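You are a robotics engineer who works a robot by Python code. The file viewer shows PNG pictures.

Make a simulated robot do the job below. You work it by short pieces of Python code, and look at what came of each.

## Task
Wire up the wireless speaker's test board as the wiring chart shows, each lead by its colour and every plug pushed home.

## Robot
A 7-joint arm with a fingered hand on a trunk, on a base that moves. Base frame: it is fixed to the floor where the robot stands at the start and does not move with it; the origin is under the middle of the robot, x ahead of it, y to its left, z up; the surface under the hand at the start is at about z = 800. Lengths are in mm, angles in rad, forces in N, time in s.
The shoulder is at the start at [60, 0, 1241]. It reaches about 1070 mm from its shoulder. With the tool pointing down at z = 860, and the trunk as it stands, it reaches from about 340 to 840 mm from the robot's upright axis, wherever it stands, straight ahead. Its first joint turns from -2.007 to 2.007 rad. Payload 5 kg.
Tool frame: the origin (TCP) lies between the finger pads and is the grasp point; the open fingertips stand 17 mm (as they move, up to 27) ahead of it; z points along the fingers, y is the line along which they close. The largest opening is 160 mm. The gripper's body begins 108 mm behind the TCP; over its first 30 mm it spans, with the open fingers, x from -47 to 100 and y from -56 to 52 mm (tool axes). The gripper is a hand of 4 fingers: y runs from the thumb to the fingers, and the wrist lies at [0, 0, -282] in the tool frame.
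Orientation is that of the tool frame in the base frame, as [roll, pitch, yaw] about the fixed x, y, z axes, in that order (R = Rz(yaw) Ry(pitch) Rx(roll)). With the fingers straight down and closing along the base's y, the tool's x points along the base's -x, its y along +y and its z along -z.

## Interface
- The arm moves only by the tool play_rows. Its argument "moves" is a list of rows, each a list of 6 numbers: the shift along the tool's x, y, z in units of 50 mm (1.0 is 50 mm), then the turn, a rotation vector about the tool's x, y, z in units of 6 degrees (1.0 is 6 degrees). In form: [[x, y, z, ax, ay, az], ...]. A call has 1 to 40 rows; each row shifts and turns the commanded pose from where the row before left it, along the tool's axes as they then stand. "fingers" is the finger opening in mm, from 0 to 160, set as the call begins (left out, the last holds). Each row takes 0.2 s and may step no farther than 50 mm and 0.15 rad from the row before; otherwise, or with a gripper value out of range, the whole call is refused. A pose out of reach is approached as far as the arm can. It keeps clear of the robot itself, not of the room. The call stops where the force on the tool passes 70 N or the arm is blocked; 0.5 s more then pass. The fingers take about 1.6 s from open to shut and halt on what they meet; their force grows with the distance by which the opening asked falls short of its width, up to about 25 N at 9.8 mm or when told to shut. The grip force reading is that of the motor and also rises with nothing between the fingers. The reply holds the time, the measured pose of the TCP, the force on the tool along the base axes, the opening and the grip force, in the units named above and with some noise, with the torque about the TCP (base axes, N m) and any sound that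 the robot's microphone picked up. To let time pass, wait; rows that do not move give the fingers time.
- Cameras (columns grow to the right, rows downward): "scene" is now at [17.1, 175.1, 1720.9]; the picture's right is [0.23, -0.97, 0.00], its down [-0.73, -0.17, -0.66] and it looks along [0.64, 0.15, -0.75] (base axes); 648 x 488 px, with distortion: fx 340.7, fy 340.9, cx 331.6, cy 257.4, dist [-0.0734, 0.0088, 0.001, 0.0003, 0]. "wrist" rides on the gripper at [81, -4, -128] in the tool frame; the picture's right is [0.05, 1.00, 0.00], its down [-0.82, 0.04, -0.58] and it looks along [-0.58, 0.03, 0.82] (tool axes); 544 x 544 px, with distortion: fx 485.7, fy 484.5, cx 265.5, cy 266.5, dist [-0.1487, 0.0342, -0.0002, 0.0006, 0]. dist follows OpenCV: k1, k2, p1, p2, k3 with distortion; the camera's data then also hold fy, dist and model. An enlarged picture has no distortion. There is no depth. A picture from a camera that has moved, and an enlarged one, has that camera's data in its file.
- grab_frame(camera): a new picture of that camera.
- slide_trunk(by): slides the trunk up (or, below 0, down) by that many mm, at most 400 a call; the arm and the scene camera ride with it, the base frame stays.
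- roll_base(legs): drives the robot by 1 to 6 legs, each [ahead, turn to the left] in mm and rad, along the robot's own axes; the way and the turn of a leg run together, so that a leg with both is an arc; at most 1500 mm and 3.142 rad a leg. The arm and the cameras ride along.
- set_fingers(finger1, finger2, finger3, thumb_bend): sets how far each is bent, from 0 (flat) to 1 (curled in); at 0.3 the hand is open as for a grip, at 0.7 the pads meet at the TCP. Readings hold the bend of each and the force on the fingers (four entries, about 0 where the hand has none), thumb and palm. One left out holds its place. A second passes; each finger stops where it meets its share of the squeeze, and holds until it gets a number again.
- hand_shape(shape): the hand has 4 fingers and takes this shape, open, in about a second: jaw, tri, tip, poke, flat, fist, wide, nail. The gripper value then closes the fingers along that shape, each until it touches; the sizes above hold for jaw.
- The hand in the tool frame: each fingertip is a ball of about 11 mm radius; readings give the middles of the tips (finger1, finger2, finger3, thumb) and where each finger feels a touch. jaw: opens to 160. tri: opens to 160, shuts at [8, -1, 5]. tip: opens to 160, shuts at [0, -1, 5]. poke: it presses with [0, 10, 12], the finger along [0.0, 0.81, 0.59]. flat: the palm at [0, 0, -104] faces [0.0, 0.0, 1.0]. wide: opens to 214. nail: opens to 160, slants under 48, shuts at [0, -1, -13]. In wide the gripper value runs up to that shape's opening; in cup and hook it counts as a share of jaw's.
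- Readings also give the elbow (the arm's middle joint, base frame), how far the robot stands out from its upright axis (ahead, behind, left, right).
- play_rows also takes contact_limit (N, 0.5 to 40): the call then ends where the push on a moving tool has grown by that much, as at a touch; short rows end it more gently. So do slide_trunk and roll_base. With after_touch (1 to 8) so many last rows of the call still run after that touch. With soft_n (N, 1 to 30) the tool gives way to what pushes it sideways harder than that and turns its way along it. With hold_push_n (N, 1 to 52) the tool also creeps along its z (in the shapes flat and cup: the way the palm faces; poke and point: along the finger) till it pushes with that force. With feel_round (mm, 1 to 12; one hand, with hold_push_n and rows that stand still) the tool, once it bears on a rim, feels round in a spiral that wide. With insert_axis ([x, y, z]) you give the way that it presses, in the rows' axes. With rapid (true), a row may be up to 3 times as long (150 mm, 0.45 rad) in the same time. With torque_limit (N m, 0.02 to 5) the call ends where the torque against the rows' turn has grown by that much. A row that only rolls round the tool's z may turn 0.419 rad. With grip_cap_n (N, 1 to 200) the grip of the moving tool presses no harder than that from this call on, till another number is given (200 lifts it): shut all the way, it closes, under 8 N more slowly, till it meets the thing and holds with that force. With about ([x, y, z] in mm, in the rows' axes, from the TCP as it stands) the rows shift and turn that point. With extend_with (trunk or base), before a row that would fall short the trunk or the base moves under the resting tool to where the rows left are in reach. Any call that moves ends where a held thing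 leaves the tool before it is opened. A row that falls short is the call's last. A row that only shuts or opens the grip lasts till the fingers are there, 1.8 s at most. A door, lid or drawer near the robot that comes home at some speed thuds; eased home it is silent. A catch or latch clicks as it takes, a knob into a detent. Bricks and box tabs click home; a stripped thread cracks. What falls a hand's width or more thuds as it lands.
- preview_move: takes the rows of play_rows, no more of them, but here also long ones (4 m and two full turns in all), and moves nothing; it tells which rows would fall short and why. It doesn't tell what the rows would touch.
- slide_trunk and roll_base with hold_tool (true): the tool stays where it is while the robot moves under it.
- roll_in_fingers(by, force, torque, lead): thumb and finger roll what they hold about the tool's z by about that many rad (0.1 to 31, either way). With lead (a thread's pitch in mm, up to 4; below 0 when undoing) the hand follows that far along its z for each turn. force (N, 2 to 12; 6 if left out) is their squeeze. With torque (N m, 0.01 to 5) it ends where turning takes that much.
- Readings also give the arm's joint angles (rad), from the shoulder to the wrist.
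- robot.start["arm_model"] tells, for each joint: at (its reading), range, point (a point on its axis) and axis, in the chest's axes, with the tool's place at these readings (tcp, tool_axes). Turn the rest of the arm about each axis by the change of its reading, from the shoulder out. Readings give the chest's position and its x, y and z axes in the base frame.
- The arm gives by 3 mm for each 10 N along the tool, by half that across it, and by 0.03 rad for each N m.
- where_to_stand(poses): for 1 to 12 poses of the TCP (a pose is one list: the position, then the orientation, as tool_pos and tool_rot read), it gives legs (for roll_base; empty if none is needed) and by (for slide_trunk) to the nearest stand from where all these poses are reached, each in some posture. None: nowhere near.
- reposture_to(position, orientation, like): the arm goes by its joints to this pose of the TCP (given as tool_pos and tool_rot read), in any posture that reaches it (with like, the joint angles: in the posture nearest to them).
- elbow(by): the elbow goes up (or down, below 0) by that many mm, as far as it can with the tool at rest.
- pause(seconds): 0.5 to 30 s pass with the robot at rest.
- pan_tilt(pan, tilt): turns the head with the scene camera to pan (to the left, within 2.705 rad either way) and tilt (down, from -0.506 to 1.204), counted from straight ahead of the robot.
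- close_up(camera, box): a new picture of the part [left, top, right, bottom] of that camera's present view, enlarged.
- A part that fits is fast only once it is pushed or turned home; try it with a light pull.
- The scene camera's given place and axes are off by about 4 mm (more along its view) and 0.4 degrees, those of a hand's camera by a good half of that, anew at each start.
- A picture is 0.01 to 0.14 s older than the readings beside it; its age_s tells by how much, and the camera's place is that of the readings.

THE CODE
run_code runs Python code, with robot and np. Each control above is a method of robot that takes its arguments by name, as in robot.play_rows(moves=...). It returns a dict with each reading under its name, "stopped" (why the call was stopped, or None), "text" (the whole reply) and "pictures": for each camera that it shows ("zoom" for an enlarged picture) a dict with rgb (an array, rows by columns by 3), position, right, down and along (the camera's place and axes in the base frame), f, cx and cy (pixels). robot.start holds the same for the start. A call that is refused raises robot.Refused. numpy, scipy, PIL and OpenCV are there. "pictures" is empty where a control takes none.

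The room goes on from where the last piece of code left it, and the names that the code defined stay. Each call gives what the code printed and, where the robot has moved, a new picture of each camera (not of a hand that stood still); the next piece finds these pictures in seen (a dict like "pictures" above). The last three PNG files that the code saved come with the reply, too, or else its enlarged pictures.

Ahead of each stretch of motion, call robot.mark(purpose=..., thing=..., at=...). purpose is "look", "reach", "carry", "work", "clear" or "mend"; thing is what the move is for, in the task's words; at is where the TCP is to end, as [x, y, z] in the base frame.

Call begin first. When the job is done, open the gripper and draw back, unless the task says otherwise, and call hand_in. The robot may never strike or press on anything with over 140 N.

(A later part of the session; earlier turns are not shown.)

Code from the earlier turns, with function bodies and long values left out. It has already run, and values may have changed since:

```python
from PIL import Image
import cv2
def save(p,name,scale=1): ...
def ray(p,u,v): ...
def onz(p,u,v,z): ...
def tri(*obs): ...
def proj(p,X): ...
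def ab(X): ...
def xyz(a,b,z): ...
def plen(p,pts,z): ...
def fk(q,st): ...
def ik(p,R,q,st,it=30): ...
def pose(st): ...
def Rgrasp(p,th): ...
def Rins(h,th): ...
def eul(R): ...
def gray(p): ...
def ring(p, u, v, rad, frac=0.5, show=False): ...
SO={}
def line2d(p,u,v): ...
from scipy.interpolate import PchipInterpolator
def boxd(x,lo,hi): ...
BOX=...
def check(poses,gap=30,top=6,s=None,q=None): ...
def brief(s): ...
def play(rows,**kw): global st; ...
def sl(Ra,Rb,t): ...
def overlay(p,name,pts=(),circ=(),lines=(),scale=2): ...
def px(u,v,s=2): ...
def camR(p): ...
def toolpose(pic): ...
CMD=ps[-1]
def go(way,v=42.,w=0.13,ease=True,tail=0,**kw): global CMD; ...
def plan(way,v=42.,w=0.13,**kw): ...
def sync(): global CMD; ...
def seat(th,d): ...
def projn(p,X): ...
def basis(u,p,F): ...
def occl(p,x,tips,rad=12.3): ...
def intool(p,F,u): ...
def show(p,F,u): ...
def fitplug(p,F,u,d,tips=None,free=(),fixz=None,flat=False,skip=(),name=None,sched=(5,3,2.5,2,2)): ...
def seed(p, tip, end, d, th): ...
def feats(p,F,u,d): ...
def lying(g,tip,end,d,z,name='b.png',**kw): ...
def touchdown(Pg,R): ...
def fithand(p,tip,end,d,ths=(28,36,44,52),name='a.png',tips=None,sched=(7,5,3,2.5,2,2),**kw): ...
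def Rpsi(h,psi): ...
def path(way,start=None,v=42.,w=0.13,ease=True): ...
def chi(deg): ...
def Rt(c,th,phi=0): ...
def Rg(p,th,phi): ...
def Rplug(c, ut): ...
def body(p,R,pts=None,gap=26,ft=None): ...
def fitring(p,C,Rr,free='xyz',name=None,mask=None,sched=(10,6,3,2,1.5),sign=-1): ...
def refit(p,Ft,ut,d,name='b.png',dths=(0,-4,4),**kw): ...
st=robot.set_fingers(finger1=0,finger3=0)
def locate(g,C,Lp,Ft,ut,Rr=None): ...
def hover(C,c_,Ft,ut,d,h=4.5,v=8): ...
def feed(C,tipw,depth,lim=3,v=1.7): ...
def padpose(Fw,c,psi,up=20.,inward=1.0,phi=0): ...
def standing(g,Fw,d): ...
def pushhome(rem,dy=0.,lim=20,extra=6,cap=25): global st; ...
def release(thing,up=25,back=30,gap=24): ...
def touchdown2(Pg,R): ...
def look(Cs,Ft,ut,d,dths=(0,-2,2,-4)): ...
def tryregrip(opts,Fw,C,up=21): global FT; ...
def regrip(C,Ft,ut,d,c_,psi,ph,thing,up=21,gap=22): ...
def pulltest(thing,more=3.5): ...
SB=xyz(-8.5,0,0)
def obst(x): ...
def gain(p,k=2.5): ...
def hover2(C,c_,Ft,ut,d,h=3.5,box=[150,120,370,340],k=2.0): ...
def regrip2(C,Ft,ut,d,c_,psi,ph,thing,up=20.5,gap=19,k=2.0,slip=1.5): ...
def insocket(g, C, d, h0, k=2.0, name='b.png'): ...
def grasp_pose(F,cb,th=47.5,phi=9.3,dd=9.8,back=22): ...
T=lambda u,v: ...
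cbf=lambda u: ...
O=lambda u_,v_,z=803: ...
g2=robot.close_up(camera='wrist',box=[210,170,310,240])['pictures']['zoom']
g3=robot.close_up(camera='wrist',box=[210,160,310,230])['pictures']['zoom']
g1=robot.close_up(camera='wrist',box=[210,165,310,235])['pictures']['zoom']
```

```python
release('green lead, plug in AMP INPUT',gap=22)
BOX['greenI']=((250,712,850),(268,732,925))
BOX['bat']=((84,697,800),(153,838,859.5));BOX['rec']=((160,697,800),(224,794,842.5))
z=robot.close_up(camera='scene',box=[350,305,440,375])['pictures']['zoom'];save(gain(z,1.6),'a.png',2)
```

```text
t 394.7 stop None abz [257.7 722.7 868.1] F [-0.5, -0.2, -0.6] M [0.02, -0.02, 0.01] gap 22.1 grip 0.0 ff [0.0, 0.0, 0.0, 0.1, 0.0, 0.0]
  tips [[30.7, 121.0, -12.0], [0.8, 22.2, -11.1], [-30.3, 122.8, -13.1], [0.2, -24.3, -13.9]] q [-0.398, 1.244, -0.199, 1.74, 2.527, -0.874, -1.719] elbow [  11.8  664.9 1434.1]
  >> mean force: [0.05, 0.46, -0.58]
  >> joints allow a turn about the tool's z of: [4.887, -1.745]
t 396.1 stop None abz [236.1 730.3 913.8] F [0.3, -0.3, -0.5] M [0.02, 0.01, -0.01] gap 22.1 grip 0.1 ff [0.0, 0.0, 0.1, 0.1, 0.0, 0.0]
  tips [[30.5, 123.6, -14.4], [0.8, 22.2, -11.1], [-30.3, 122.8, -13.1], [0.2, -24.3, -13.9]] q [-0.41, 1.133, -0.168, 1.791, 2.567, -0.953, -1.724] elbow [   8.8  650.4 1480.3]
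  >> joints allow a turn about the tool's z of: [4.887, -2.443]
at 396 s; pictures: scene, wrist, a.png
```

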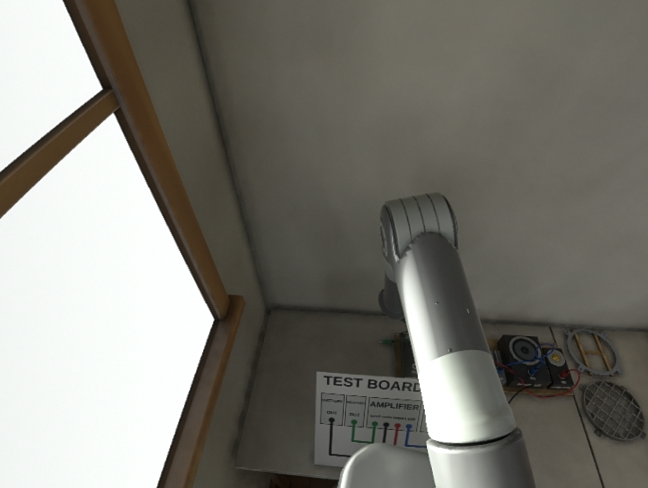

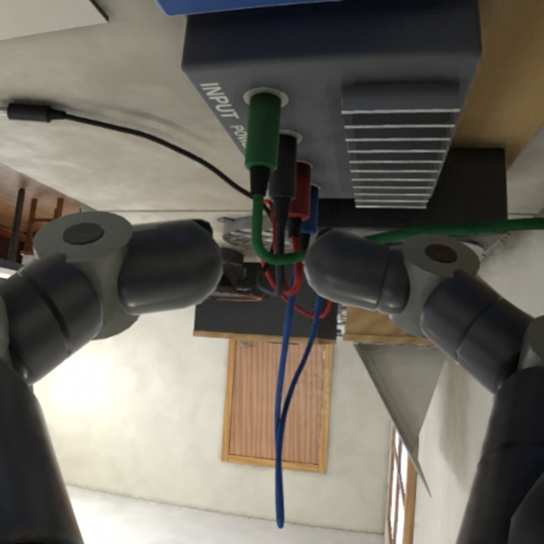

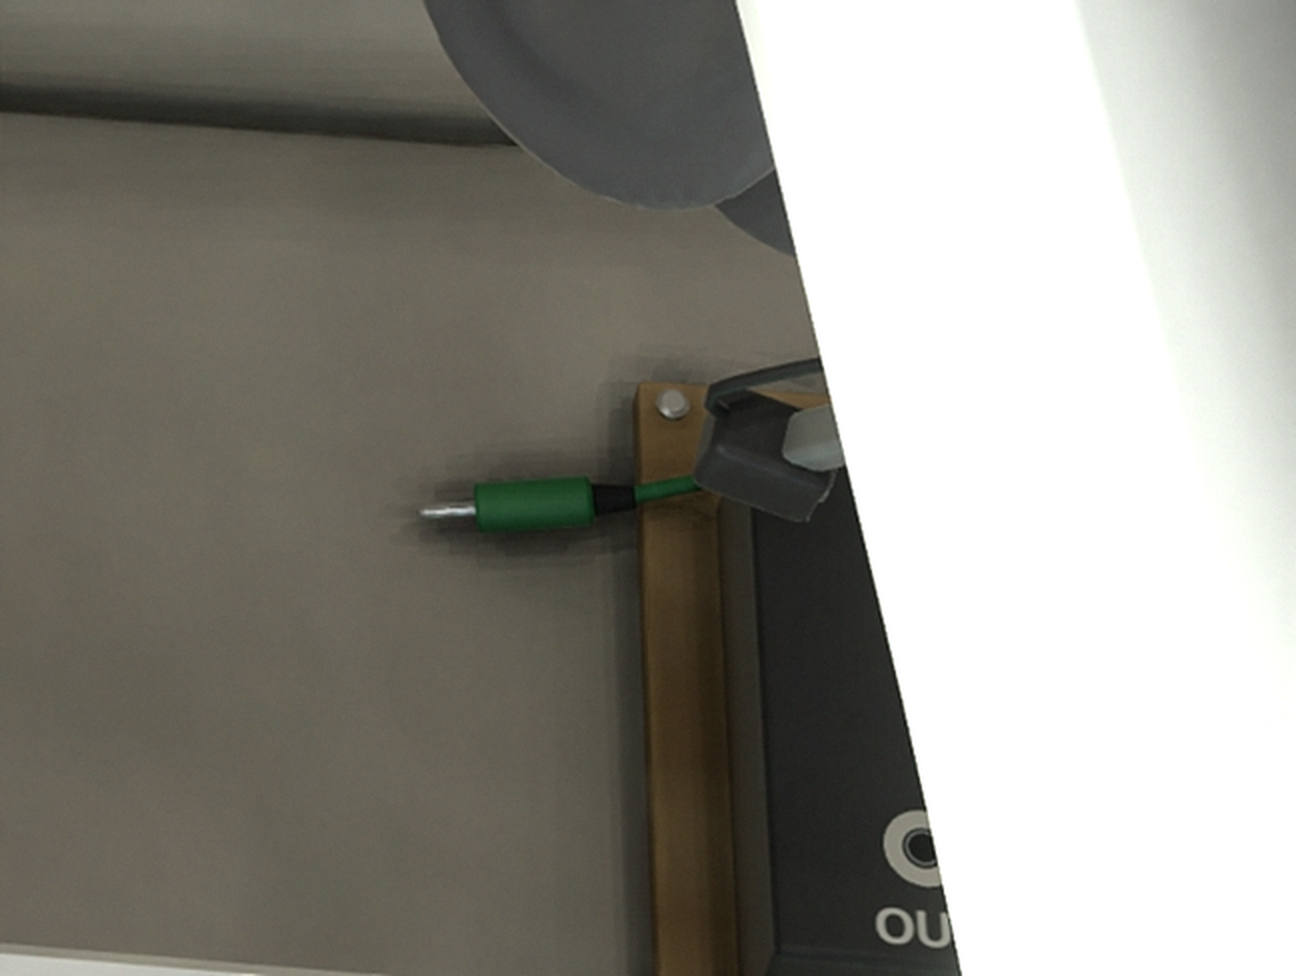

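```python
w=seen['wrist'];pc,Rc=toolpose(w)
for uv in ((258,235),(290,258),(380,238),(460,228),(540,223)):
    o,d_=ray(w,*uv);print(uv,[ab(o+d_*t).round(0).tolist() for t in (130,160,190,220)])
for t in st['fingertips']:print(ab(pc+Rc@np.array(t)))
print('f1 mid',ab(pc+Rc@np.array([30,88,-63])))
t=onz(z,*px(419,513),803)+SB;e=onz(z,*px(636,495),816)+SB;print(ab(t),ab(e),np.linalg.norm(t-e))
print('board corner',ab(onz(z,*px(638,383),815)+SB),'wall',ab(onz(z,*px(300,133),800.5)+SB))
zz=robot.close_up(camera='scene',box=[380,290,480,390])['pictures']['zoom'];save(gain(zz,1.6),'b.png',1.5)
```

```text
(258, 235) [[215.0, 733.0, 915.0], [243.0, 726.0, 909.0], [272.0, 718.0, 903.0], [300.0, 711.0, 897.0]]
(290, 258) [[218.0, 741.0, 921.0], [247.0, 736.0, 916.0], [276.0, 731.0, 911.0], [305.0, 726.0, 906.0]]
(380, 238) [[218.0, 765.0, 915.0], [248.0, 765.0, 908.0], [277.0, 765.0, 902.0], [306.0, 766.0, 896.0]]
(460, 228) [[216.0, 785.0, 912.0], [245.0, 790.0, 905.0], [274.0, 795.0, 898.0], [302.0, 800.0, 891.0]]
(540, 223) [[211.0, 803.0, 911.0], [239.0, 812.0, 904.0], [267.0, 821.0, 897.0], [294.0, 831.0, 890.0]]
[236.2 857.1 897.3]
[233.7 753.8 919.3]
[277.7 847.1 940.6]
[220.8 709.2 922.9]
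f1 mid [193.8 832.1 932. ]
[ 16.9 821.7 803. ] [ 67.2 824.4 816. ] 52.02689905159065
board corner [ 68.7 855.1 815. ] wall [-13.5 927.4 800.5]
at 396 s; pictures: b.png
```

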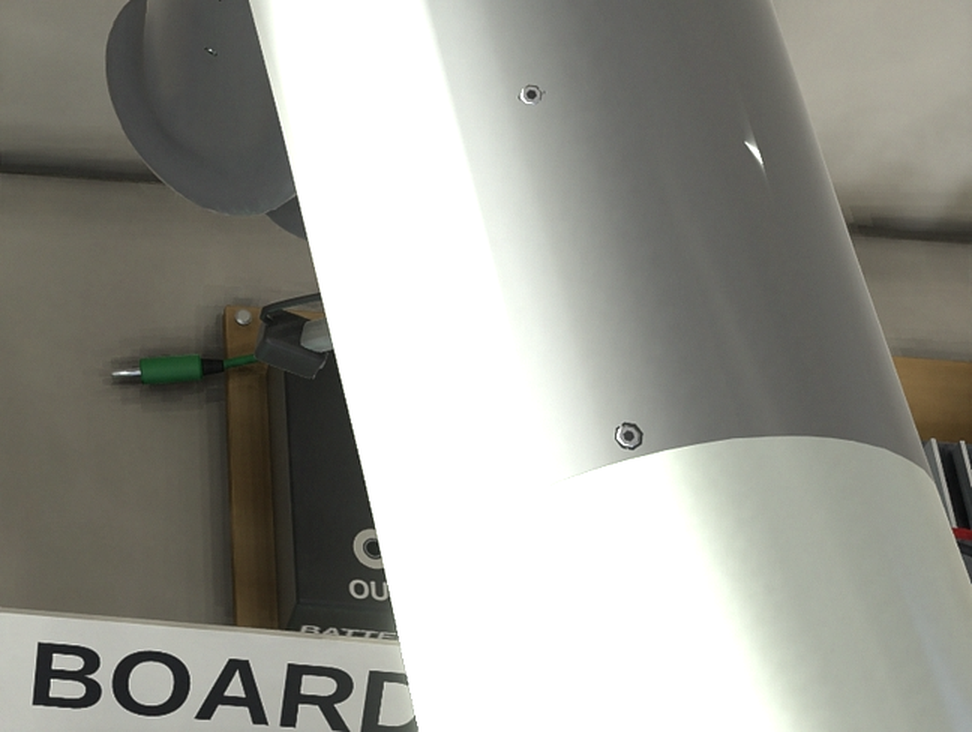

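```python
FT=None;sync()
Gc=xyz(44,823,808)
Ru=Rt(-10,3,2.5)
way=[(xyz(185,722,965),Rt(160,-38,2)),(xyz(100,750,985),Rt(95,-12,0)),(xyz(50,800,940),Rt(20,0,2)),(Gc+[0,0,45],Ru)]
q=plan(way,gap=22,top=8)
check([(Gc+[0,0,-4],Ru)],q=q,gap=22,top=10)
rows,ps=path(way,start=CMD)
qq=np.array(st['joint angles'])
for i,(p_,R_) in enumerate(ps):
    qq,e=ik(p_,R_,qq,st)
    if i%3==0:print(i,qq.round(2),round(e,4))
print(robot.preview_move(moves=rows)['text'][:600])
```

```text
27 rows; ikerr 0.0001 q [-0.14, 1.12, 0.16, 1.65, 2.86, -0.53, 0.76] elbow [  92.9  662.1 1482.6]
   [((24.7, 26), ('f1', 'bat')), ((25.4, 0), ('f2', 'greenI')), ((27.1, 26), ('th', 'bat')), ((32.6, 26), ('f1n', 'bat')), ((33.6, 26), ('f2', 'bat')), ((34.0, 0), ('th', 'greenI')), ((34.0, 26), ('thm', 'bat')), ((36.5, 26), ('thk', 'back'))]
1 rows; ikerr 0.0001 q [-0.16, 1.24, 0.14, 1.57, 2.84, -0.49, 0.76] elbow [  87.9  674.5 1440.4]
   [((5.4, 0), ('f2', 'table')), ((5.5, 0), ('th', 'table')), ((5.9, 0), ('thm', 'table')), ((6.3, 0), ('f1', 'board')), ((8.1, 0), ('thm', 'board')), ((9.6, 0), ('th', 'board')), ((10.3, 0), ('f3', 'table')), ((11.3, 0), ('f1n', 'board')), ((13.4, 0), ('f1', 'table')), ((17.1, 0), ('f2', 'board'))]
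0 [-0.4  1.1 -0.1  1.8  2.6 -0.9 -1.7] 0.0
3 [-0.3  0.9 -0.1  1.9  2.8 -0.9 -1.7] 0.0
6 [-0.1  0.8  0.1  1.9  2.9 -0.9 -1.5] 0.0001
9 [ 0.1  0.8  0.4  1.9  2.9 -0.9 -1.2] 0.0001
12 [ 0.2  0.8  0.4  1.9  2.9 -0.8 -0.9] 0.0001
15 [ 0.1  0.8  0.4  1.9  2.9 -0.7 -0.6] 0.0001
18 [ 0.1  0.8  0.3  1.9  2.9 -0.6 -0.2] 0.0001
21 [-0.1  0.9  0.2  1.9  2.9 -0.6  0.2] 0.0001
24 [-0.1  1.   0.2  1.7  2.9 -0.5  0.6] 0.0001
every row is in reach
fingertips at the last pose, as now bent (base frame): [[608.0, 345.0, 875.0], [689.0, 413.0, 865.0], [585.0, 400.0, 870.0], [731.0, 432.0, 865.0]]
at 396 s; pictures: scene, wrist
```

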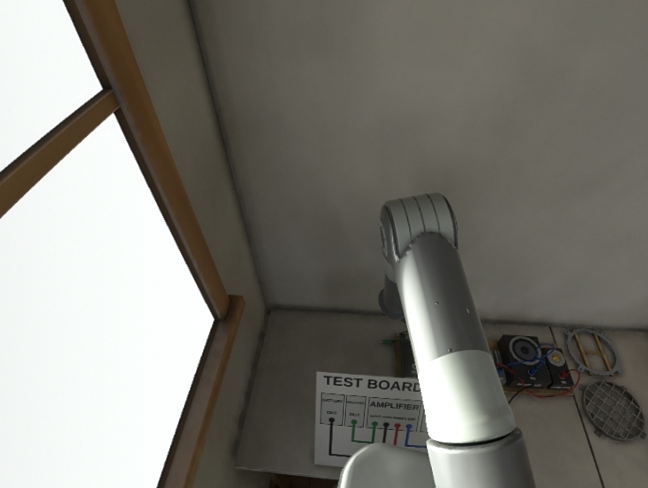

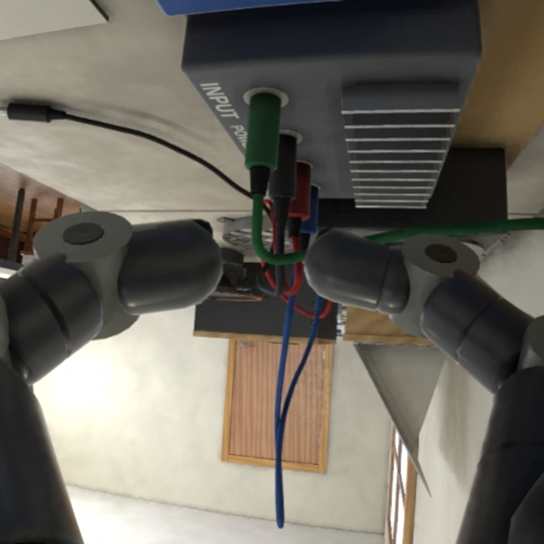

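```python
robot.mark(purpose='reach',thing='green lead, second plug',at=Gc.tolist())
go(way,v=38,w=0.13,fingers=23)
g=robot.close_up(camera='wrist',box=[130,170,410,450])['pictures']['zoom'];save(g,'a.png',2)
```

```text
t 402.0 stop None abz [ 42.9 824.7 851. ] F [-0.3, 0.2, 1.0] M [0.01, 0.02, 0.0] gap 22.1 grip 0.0 ff [0.1, 0.0, 0.0, 0.1, 0.0, 0.0]
  tips [[30.4, 124.8, -15.2], [0.8, 22.2, -11.1], [-30.3, 122.8, -13.1], [0.2, -24.3, -13.9]] q [0.019, 1.166, 0.363, 1.641, 2.532, -0.651, 1.049] elbow [ 142.4  663.2 1465.6]
  >> joints allow a turn about the tool's z of: [2.094, -4.538]
at 402 s; pictures: scene, wrist, a.png
```

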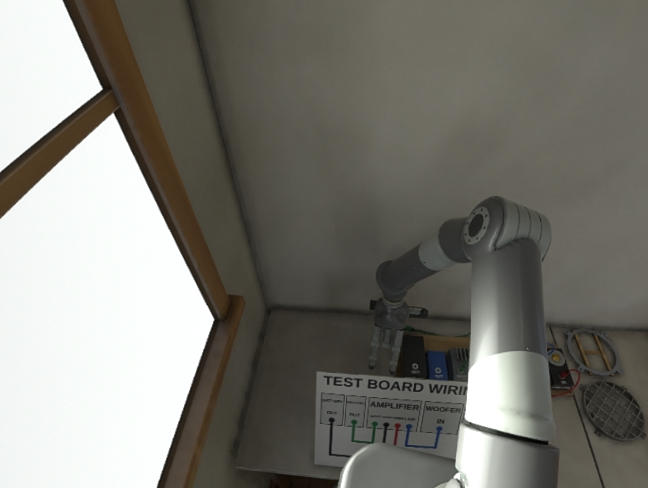

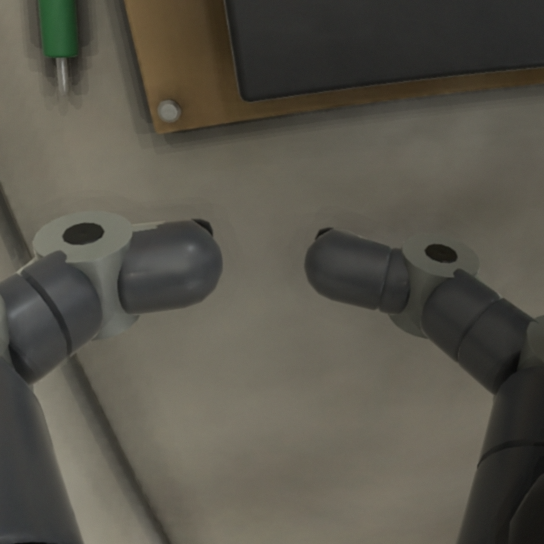

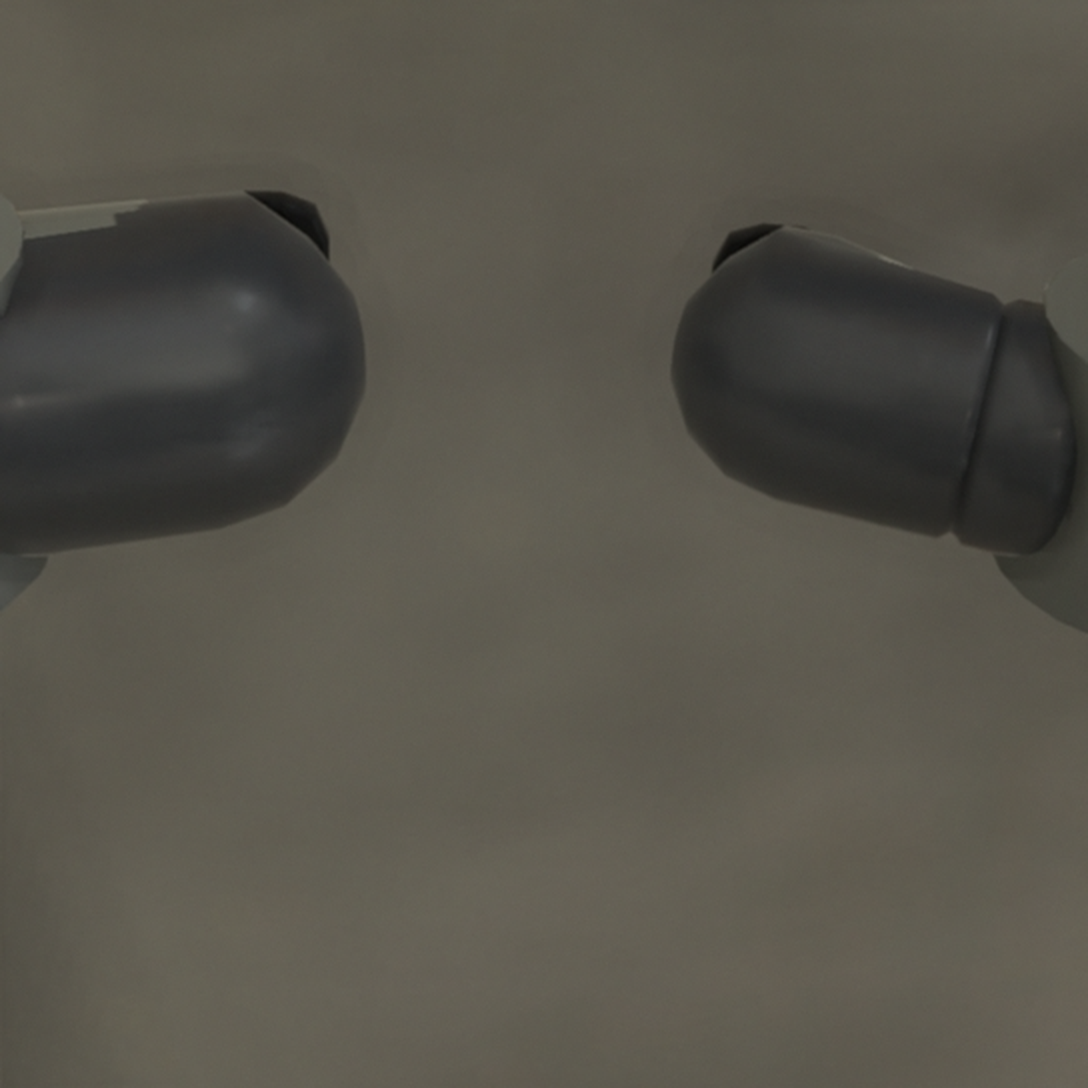

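```python
w=seen['wrist']
z=robot.close_up(camera='scene',box=[380,300,490,385])['pictures']['zoom'];save(gain(z,1.8),'a.png',2)
g=robot.close_up(camera='wrist',box=[0,0,260,260])['pictures']['zoom'];save(g,'b.png',2)
print('tip',ab(onz(w,64,96,806.5)),'front',ab(onz(w,62,56,806.5)),'top',ab(onz(w,58,0,806.5)))
print('corner',ab(onz(w,156,132,815)),'edge',ab(onz(w,123,0,815)),'wall',ab(onz(w,2,185,800.5)),ab(onz(w,165,540,800.5)),'bat',ab(onz(w,243,98,859)))
```

```text
tip [ 90.5 888.5 806.5] front [104.2 885.  806.5] top [122.2 881.  806.5]
corner [ 74.  856.7 815. ] edge [118.2 857.5 815. ] wall [ 59.6 928.3 800.5] [-223.5  931.   800.5] bat [ 90.9 823.5 859. ]
at 402 s; pictures: a.png, b.png
```

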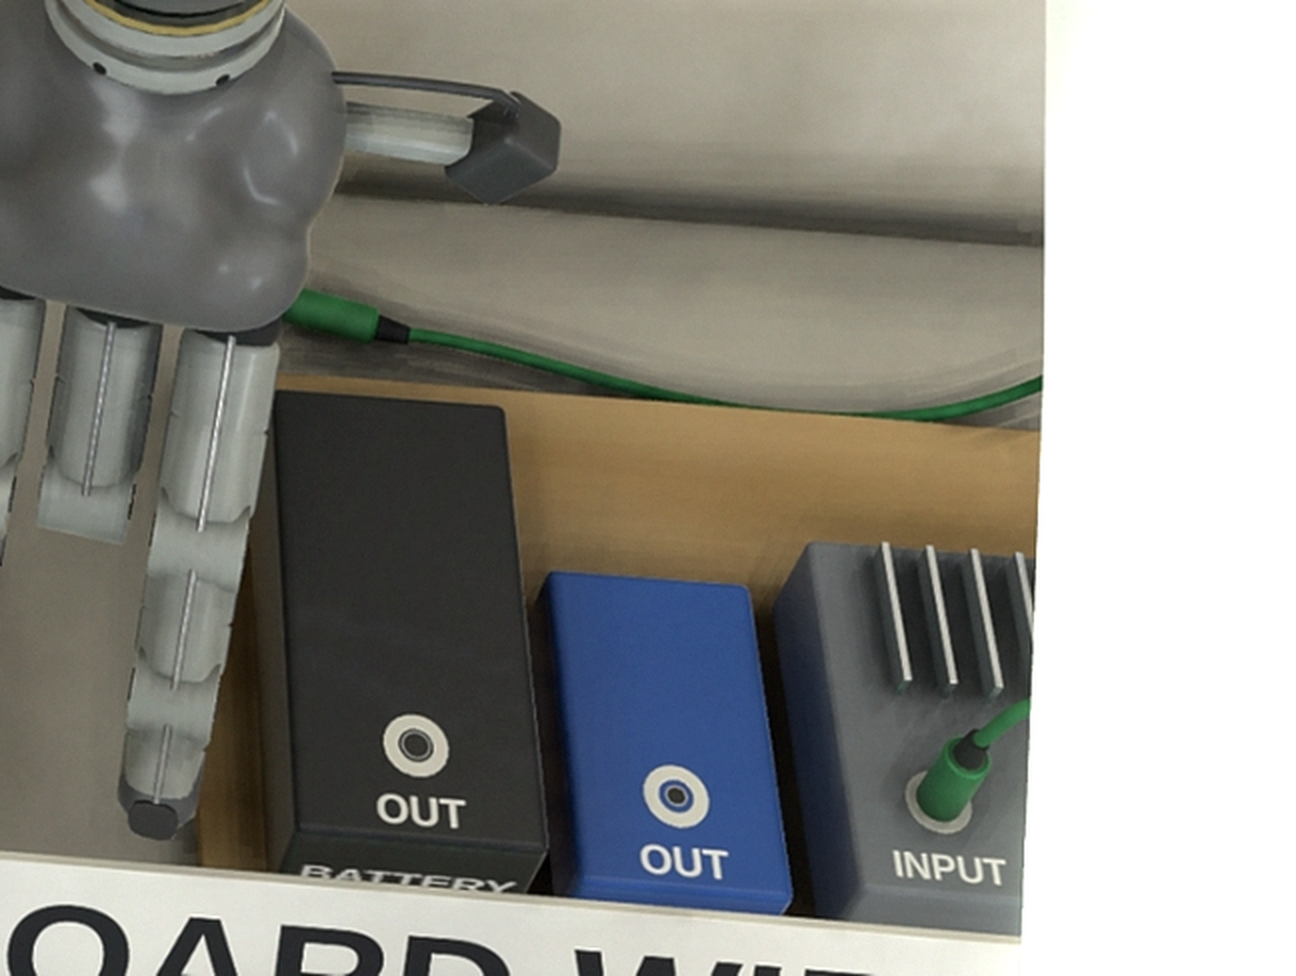

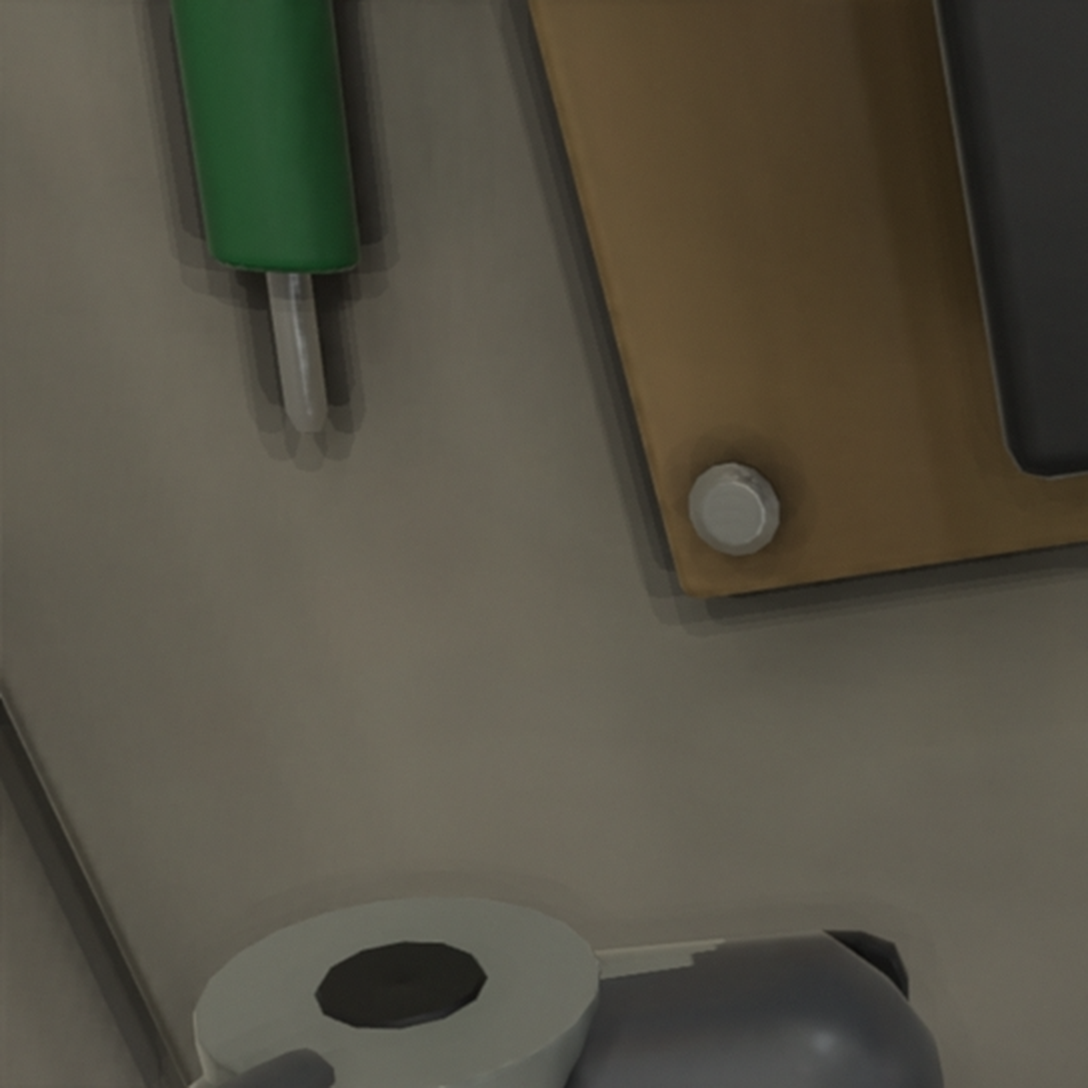

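```python
BOX['bat']=((87,697,800),(153,827,859.5));BOX['board']=((71,680,800),(605,858,816))
sync()
way=[(xyz(60,815,915),Rt(-20,0,2)),(xyz(180,805,975),Rt(-48,0,2)),(xyz(285,800,985),Rt(-68,0,0))]
q=plan(way,gap=22,top=8)
rows,ps=path(way,start=CMD);print(robot.preview_move(moves=rows)['text'][:300])
for uv in ((410,334),(520,355),(640,392),(760,410),(880,417),(960,408),(1040,384)):
    print(uv,[ab(onz(z,*px(*uv),zz_)+SB).round(0).tolist() for zz_ in (803,825,850)])
```

```text
10 rows; ikerr 0.0001 q [0.46, 0.84, 0.31, 1.81, 2.86, -0.65, 1.35] elbow [ 266.7  561.5 1581.1]
   [((35.5, 0), ('th', 'bat')), ((38.5, 0), ('thk', 'back')), ((38.7, 0), ('f1', 'bat')), ((40.0, 0), ('f2', 'bat')), ((43.2, 0), ('fore', 'back')), ((45.0, 0), ('thm', 'bat')), ((47.1, 0), ('f1n', 'bat')), ((48.5, 0), ('palm', 'back'))]
every row is in reach
fingertips at the last pose, as now bent (base frame): [[703.0, 253.0, 1000.0], [805.0, 220.0, 996.0], [739.0, 302.0, 998.0], [843.0, 194.0, 998.0]]
(410, 334) [[140.0, 880.0, 803.0], [135.0, 867.0, 825.0], [129.0, 852.0, 850.0]]
(520, 355) [[173.0, 876.0, 803.0], [167.0, 863.0, 825.0], [161.0, 848.0, 850.0]]
(640, 392) [[208.0, 867.0, 803.0], [201.0, 854.0, 825.0], [194.0, 840.0, 850.0]]
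(760, 410) [[243.0, 864.0, 803.0], [236.0, 851.0, 825.0], [228.0, 837.0, 850.0]]
(880, 417) [[278.0, 865.0, 803.0], [271.0, 852.0, 825.0], [262.0, 838.0, 850.0]]
(960, 408) [[303.0, 870.0, 803.0], [294.0, 857.0, 825.0], [285.0, 843.0, 850.0]]
(1040, 384) [[328.0, 881.0, 803.0], [319.0, 868.0, 825.0], [309.0, 853.0, 850.0]]
at 402 s; pictures: scene, wrist
```

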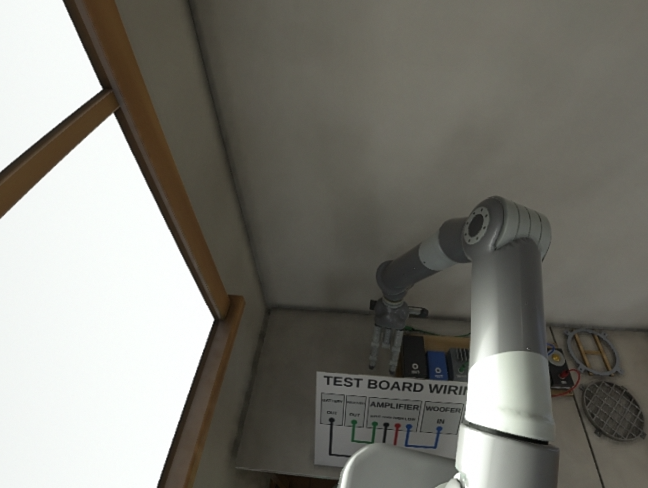

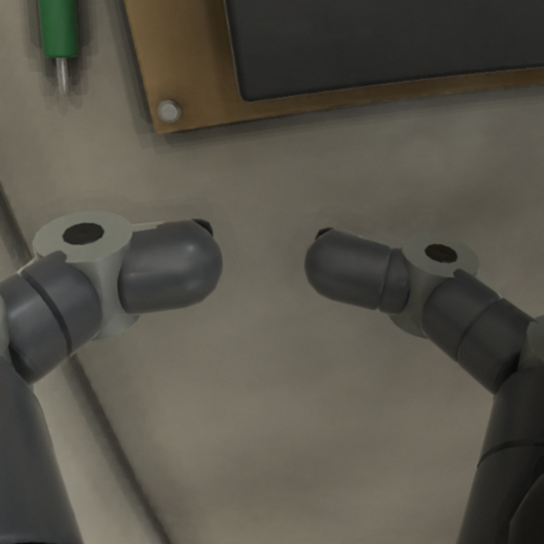

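```python
robot.mark(purpose='mend',thing='green lead, fetch loose end by its cord',at=xyz(285,800,985).tolist())
go([(xyz(60,815,915),Rt(-20,0,2)),(xyz(160,805,970),Rt(-45,0,2)),(xyz(270,795,975),Rt(-62,4,0))],v=38)
wA=robot.grab_frame(camera='wrist')['pictures']['wrist'];save(gain(wA,1.3),'a.png',2)
zA=robot.close_up(camera='scene',box=[380,300,520,400])['pictures']['zoom'];save(gain(zA,1.8),'b.png',2)
```

```text
t 404.6 stop None abz [271.6 795.  974.5] F [0.3, 0.1, 0.1] M [-0.03, 0.01, -0.04] gap 22.1 grip 0.1 ff [0.1, 0.0, 0.1, 0.0, 0.1, 0.0]
  tips [[30.4, 124.8, -15.2], [0.8, 22.2, -11.1], [-30.3, 122.8, -13.1], [0.2, -24.3, -13.9]] q [0.578, 0.925, 0.525, 1.791, 2.594, -0.815, 1.56] elbow [ 301.3  558.3 1553.7]
  >> joints allow a turn about the tool's z of: [1.571, -5.236]
at 405 s; pictures: scene, wrist, a.png, b.png
```

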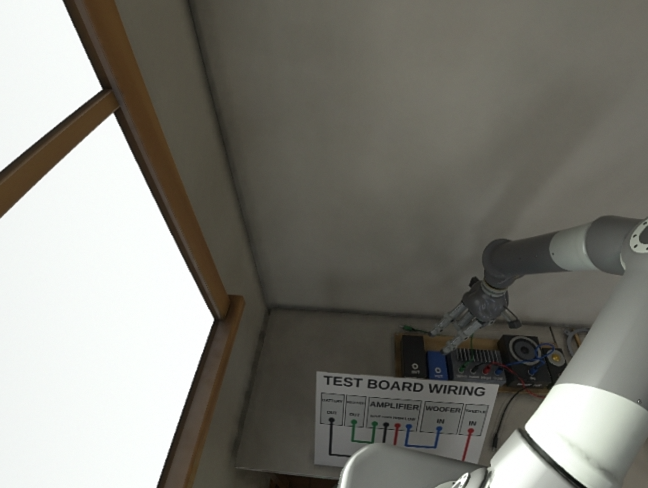

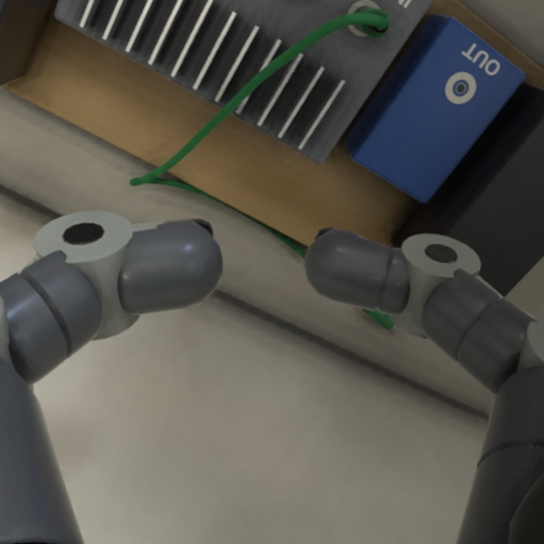

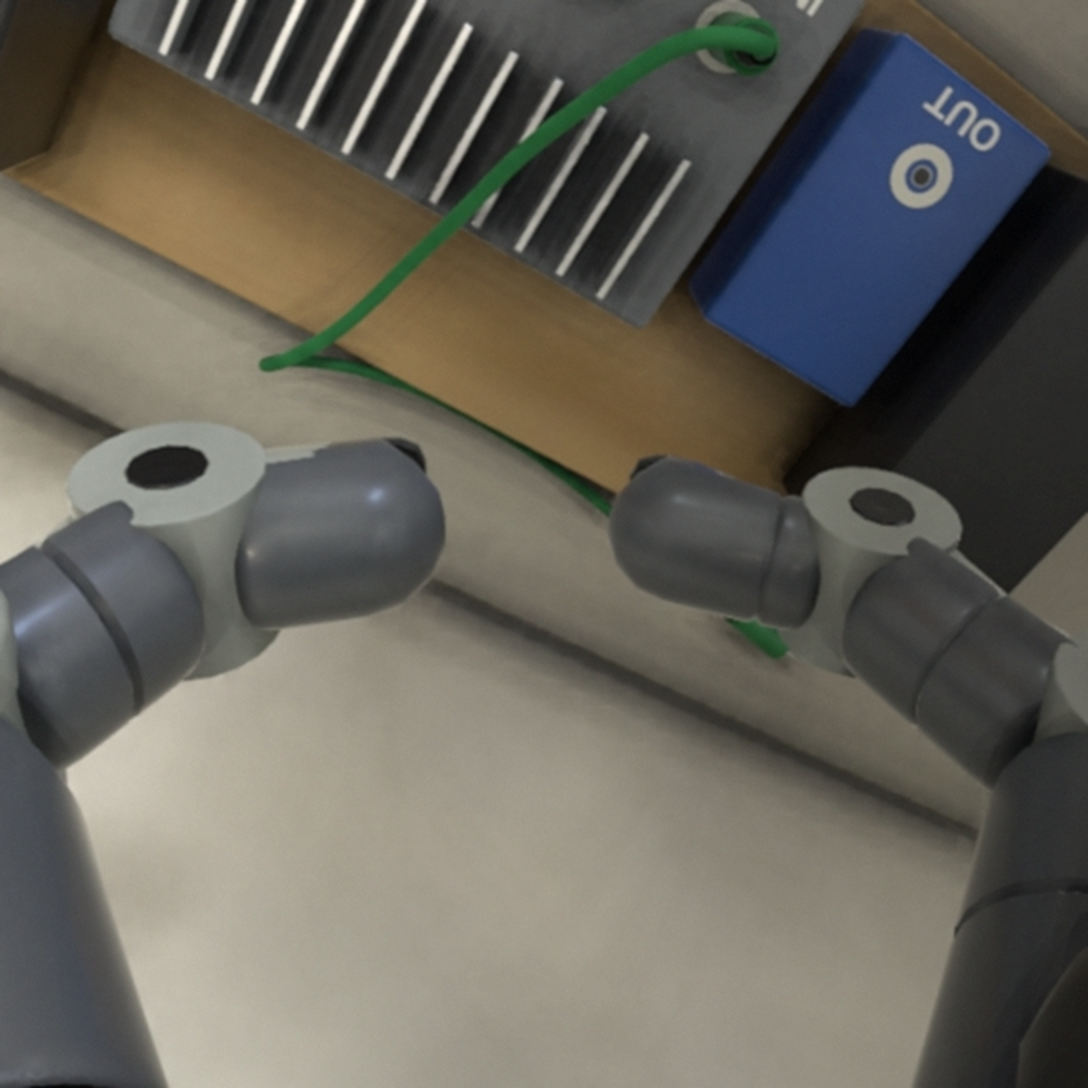

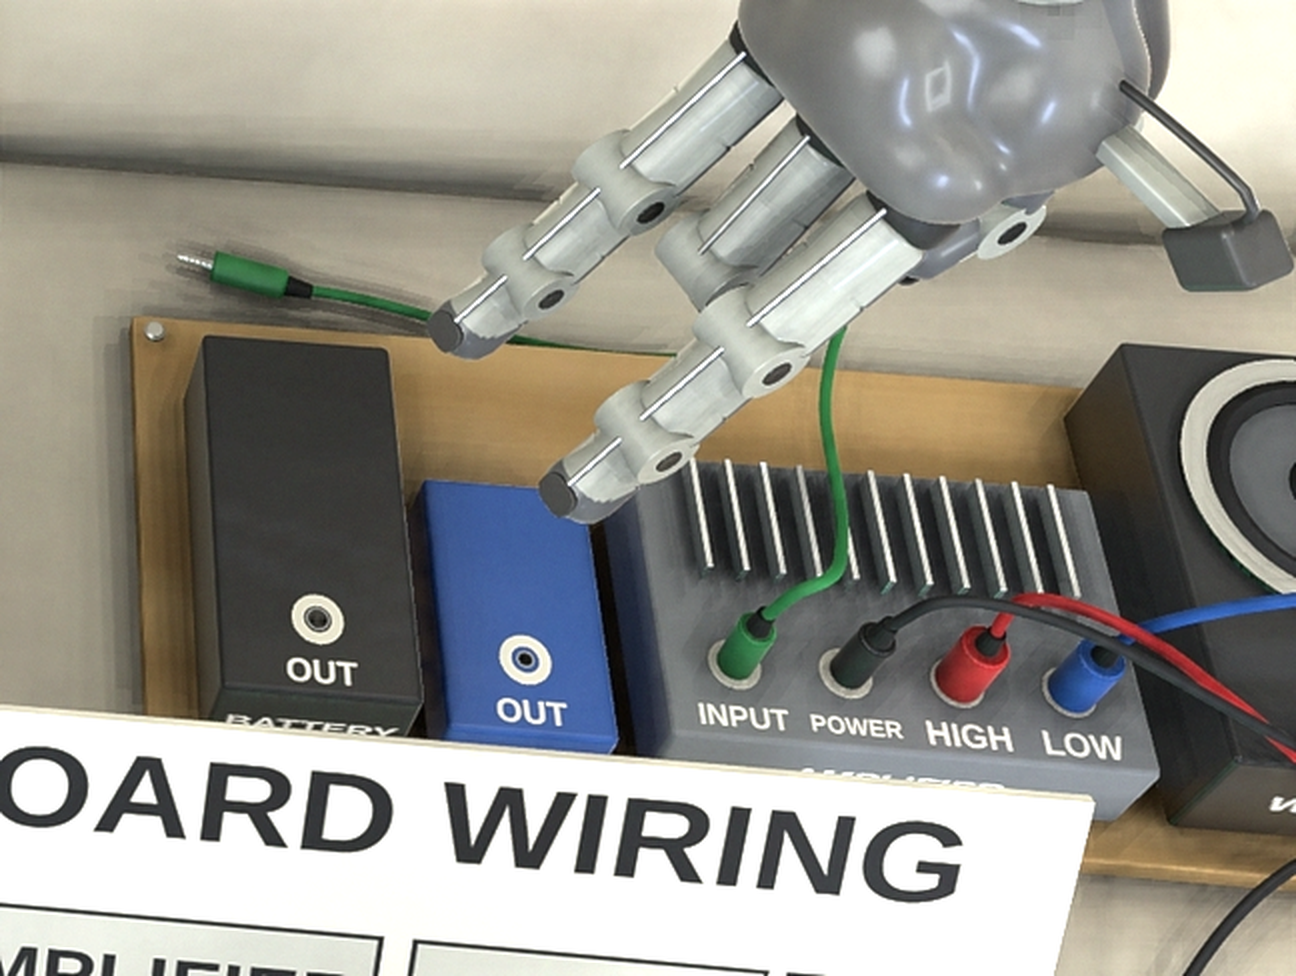

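```python
def dens(pts,n=400):
    P=np.array(pts,float);s=np.r_[0,np.cumsum(np.linalg.norm(np.diff(P,axis=0),axis=1))];return PchipInterpolator(s,P)(np.linspace(0,s[-1],n))
def rr(o1,d1,o2,d2):
    d1=d1/np.linalg.norm(d1);d2=d2/np.linalg.norm(d2);t=np.linalg.lstsq(np.c_[d1,-d2],o2-o1,rcond=None)[0];a_=o1+t[0]*d1;b_=o2+t[1]*d2;return a_,np.linalg.norm(a_-b_)
# bias of the scene camera from the sockets
for nm,uv in (('RECEIVER',(525,659)),('BATTERY',(317,619))):print(nm,ab(SO[nm]-onz(zA,*px(*uv),SO[nm][2])))
print('rec by wrist',ab(onz(wA,*px(921,176),841.8)))
SB2=np.mean([SO[nm]-onz(zA,*px(*uv),SO[nm][2]) for nm,uv in (('RECEIVER',(525,659)),('BATTERY',(317,619)))],0)
cs=dens([(768,612),(790,594),(822,581),(838,566),(841,520),(833,465),(826,410),(830,365),(840,328)])
rs=[ray(zA,*px(*c_)) for c_ in cs]
for uv in ((750,42),(700,38),(650,60),(600,97),(530,145),(470,207),(410,262),(360,312),(320,342),(290,358),(265,366)):
    o,d_=ray(wA,*px(*uv));res=[rr(o,d_,o2+SB2,d2) for o2,d2 in rs];j=np.argmin([r_[1] for r_ in res]);print(uv,ab(res[j][0]),round(res[j][1],1),cs[j].round(0))
for uv in ((265,366),(300,362),(350,368),(400,384),(470,418),(600,503)):
    print(uv,[ab(onz(wA,*px(*uv),zz_)).round(0).tolist() for zz_ in (803,815,830,845)])
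```

```text
RECEIVER [-9.  -2.9  0. ]
BATTERY [-10.   -2.9   0. ]
rec by wrist [192.  717.6 841.8]
(750, 42) [269.2 720.6 921.8] 0.8 [833. 574.]
(700, 38) [275.2 724.5 910.9] 3.0 [833. 573.]
(650, 60) [279.  732.8 897.1] 0.7 [833. 574.]
(600, 97) [283.4 744.2 895.1] 0.1 [840. 546.]
(530, 145) [289.7 761.3 885.2] 0.0 [841. 512.]
(470, 207) [293.7 781.8 876.5] 0.1 [834. 469.]
(410, 262) [299.1 804.  864.7] 0.1 [827. 426.]
(360, 312) [304.1 823.7 860.9] 0.1 [828. 381.]
(320, 342) [309.6 838.5 856.3] 0.1 [833. 351.]
(290, 358) [315.  849.  851.7] 0.1 [838. 333.]
(265, 366) [320.7 860.6 839.8] 2.4 [840. 328.]
(265, 366) [[322.0, 878.0, 803.0], [322.0, 873.0, 815.0], [321.0, 865.0, 830.0], [320.0, 858.0, 845.0]]
(300, 362) [[313.0, 871.0, 803.0], [312.0, 866.0, 815.0], [312.0, 859.0, 830.0], [312.0, 852.0, 845.0]]
(350, 368) [[297.0, 865.0, 803.0], [298.0, 859.0, 815.0], [298.0, 853.0, 830.0], [299.0, 846.0, 845.0]]
(400, 384) [[280.0, 861.0, 803.0], [281.0, 856.0, 815.0], [283.0, 850.0, 830.0], [284.0, 843.0, 845.0]]
(470, 418) [[254.0, 860.0, 803.0], [256.0, 855.0, 815.0], [258.0, 849.0, 830.0], [261.0, 842.0, 845.0]]
(600, 503) [[197.0, 866.0, 803.0], [201.0, 860.0, 815.0], [207.0, 854.0, 830.0], [213.0, 847.0, 845.0]]
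at 405 s; pictures: none, as the robot has not moved
```

```python
print('amp corner',ab(onz(wA,*px(645,325),852)),ab(onz(wA,*px(112,36),852)),'fin end',ab(onz(wA,*px(602,296),866)),'rec',ab(onz(wA,*px(850,404),841.5)),ab(onz(wA,*px(706,316),841.5)),'woofer',ab(onz(wA,*px(48,152),815)))
Q=xyz(309,836,856.5);Rq=Rt(-102,0,0);Pq=Q+[0,0,-28]+Rq@np.array([0,1.3,0])
way=[(Pq+xyz(-6,-8,100),Rt(-92,0,0)),(Pq+[0,0,55],Rq)]
q=plan(way,gap=32,top=6);check([(Pq,Rq)],q=q,gap=32,top=10)
print(robot.preview_move(moves=path(way+[(Pq,Rq)],start=CMD)[0])['text'][:200])
```

```text
amp corner [235.2 790.5 852. ] [389.9 793.5 852. ] fin end [253.  786.5 866. ] rec [165.1 780.9 841.5] [218.8 781.6 841.5] woofer [407.3 842.4 815. ]
7 rows; ikerr 0.0 q [0.47, 1.13, 0.33, 1.57, 2.71, -0.64, 2.0] elbow [ 298.5  602.8 1483.7]
   [((28.0, 6), ('box', 'back')), ((31.0, 6), ('thm', 'fins')), ((33.5, 6), ('th', 'fins')), ((35.6, 6), ('f3', 'back')), ((36.1, 6), ('f1', 'bat')), ((36.3, 6), ('f3n', 'back'))]
1 rows; ikerr 0.0001 q [0.44, 1.24, 0.3, 1.49, 2.68, -0.58, 1.99] elbow [ 299.1  618.  1439.4]
   [((11.5, 0), ('thk', 'fins')), ((13.1, 0), ('f1n', 'bat')), ((13.5, 0), ('f2', 'board')), ((14.0, 0), ('thm', 'amp')), ((14.0, 0), ('thm', 'fins')), ((15.5, 0), ('f1', 'board')), ((15.5, 0), ('th', 'board')), ((16.8, 0), ('cam', 'blackP')), ((16.8, 0), ('f1', 'bat')), ((16.9, 0), ('thk', 'amp'))]
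every row is in reach
fingertips at the last pose, as now bent (base frame): [[792.0, 314.0, 843.0], [858.0, 230.0, 839.0], [848.0, 335.0, 841.0], [875.0, 187.0, 842.0]]
at 405 s; pictures: scene, wrist
```

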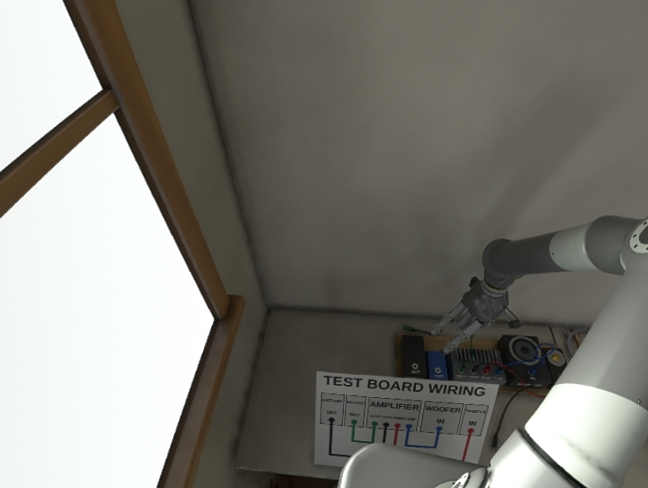

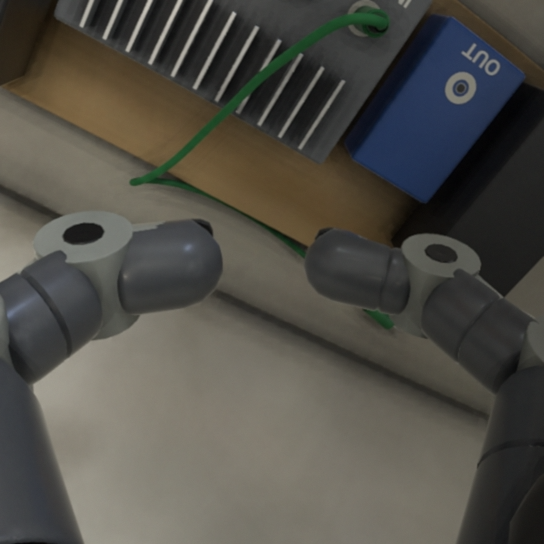

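```python
robot.mark(purpose='mend',thing='green lead, take the cord behind the amplifier',at=Pq.tolist())
go(way,v=32,w=0.12,fingers=32)
wB=robot.grab_frame(camera='wrist')['pictures']['wrist']
im=cv2.resize(np.asarray(gain(wB,1.3)['rgb']).astype(np.uint8),None,fx=2,fy=2,interpolation=cv2.INTER_CUBIC)
CP=np.array([xyz(*c_) for c_ in ((289.7,761.3,885.2),(293.7,781.8,876.5),(299.1,804,864.7),(304.1,823.7,860.9),(309.6,838.5,856.3),(315,849,851.7),(320.7,860.6,839.8))])
for q_ in projn(wB,CP):cv2.circle(im,(int(q_[0]*2),int(q_[1]*2)),4,(255,0,255),-1)
Image.fromarray(im).save('a.png')
```

```text
t 406.5 stop None abz [308.4 835.6 882.3] F [0.7, 0.0, 0.4] M [-0.01, -0.01, 0.02] gap 29.4 grip 0.0 ff [0.1, 0.0, 0.0, 0.0, 0.1, 0.1]
  tips [[30.4, 124.8, -15.2], [0.5, 27.2, -11.4], [-30.3, 122.8, -13.1], [-0.5, -28.7, -13.8]] q [0.571, 1.161, 0.463, 1.573, 2.527, -0.703, 2.149] elbow [ 327.6  585.1 1470.9]
  >> joints allow a turn about the tool's z of: [1.047, -5.585]
at 407 s; pictures: scene, wrist, a.png
```

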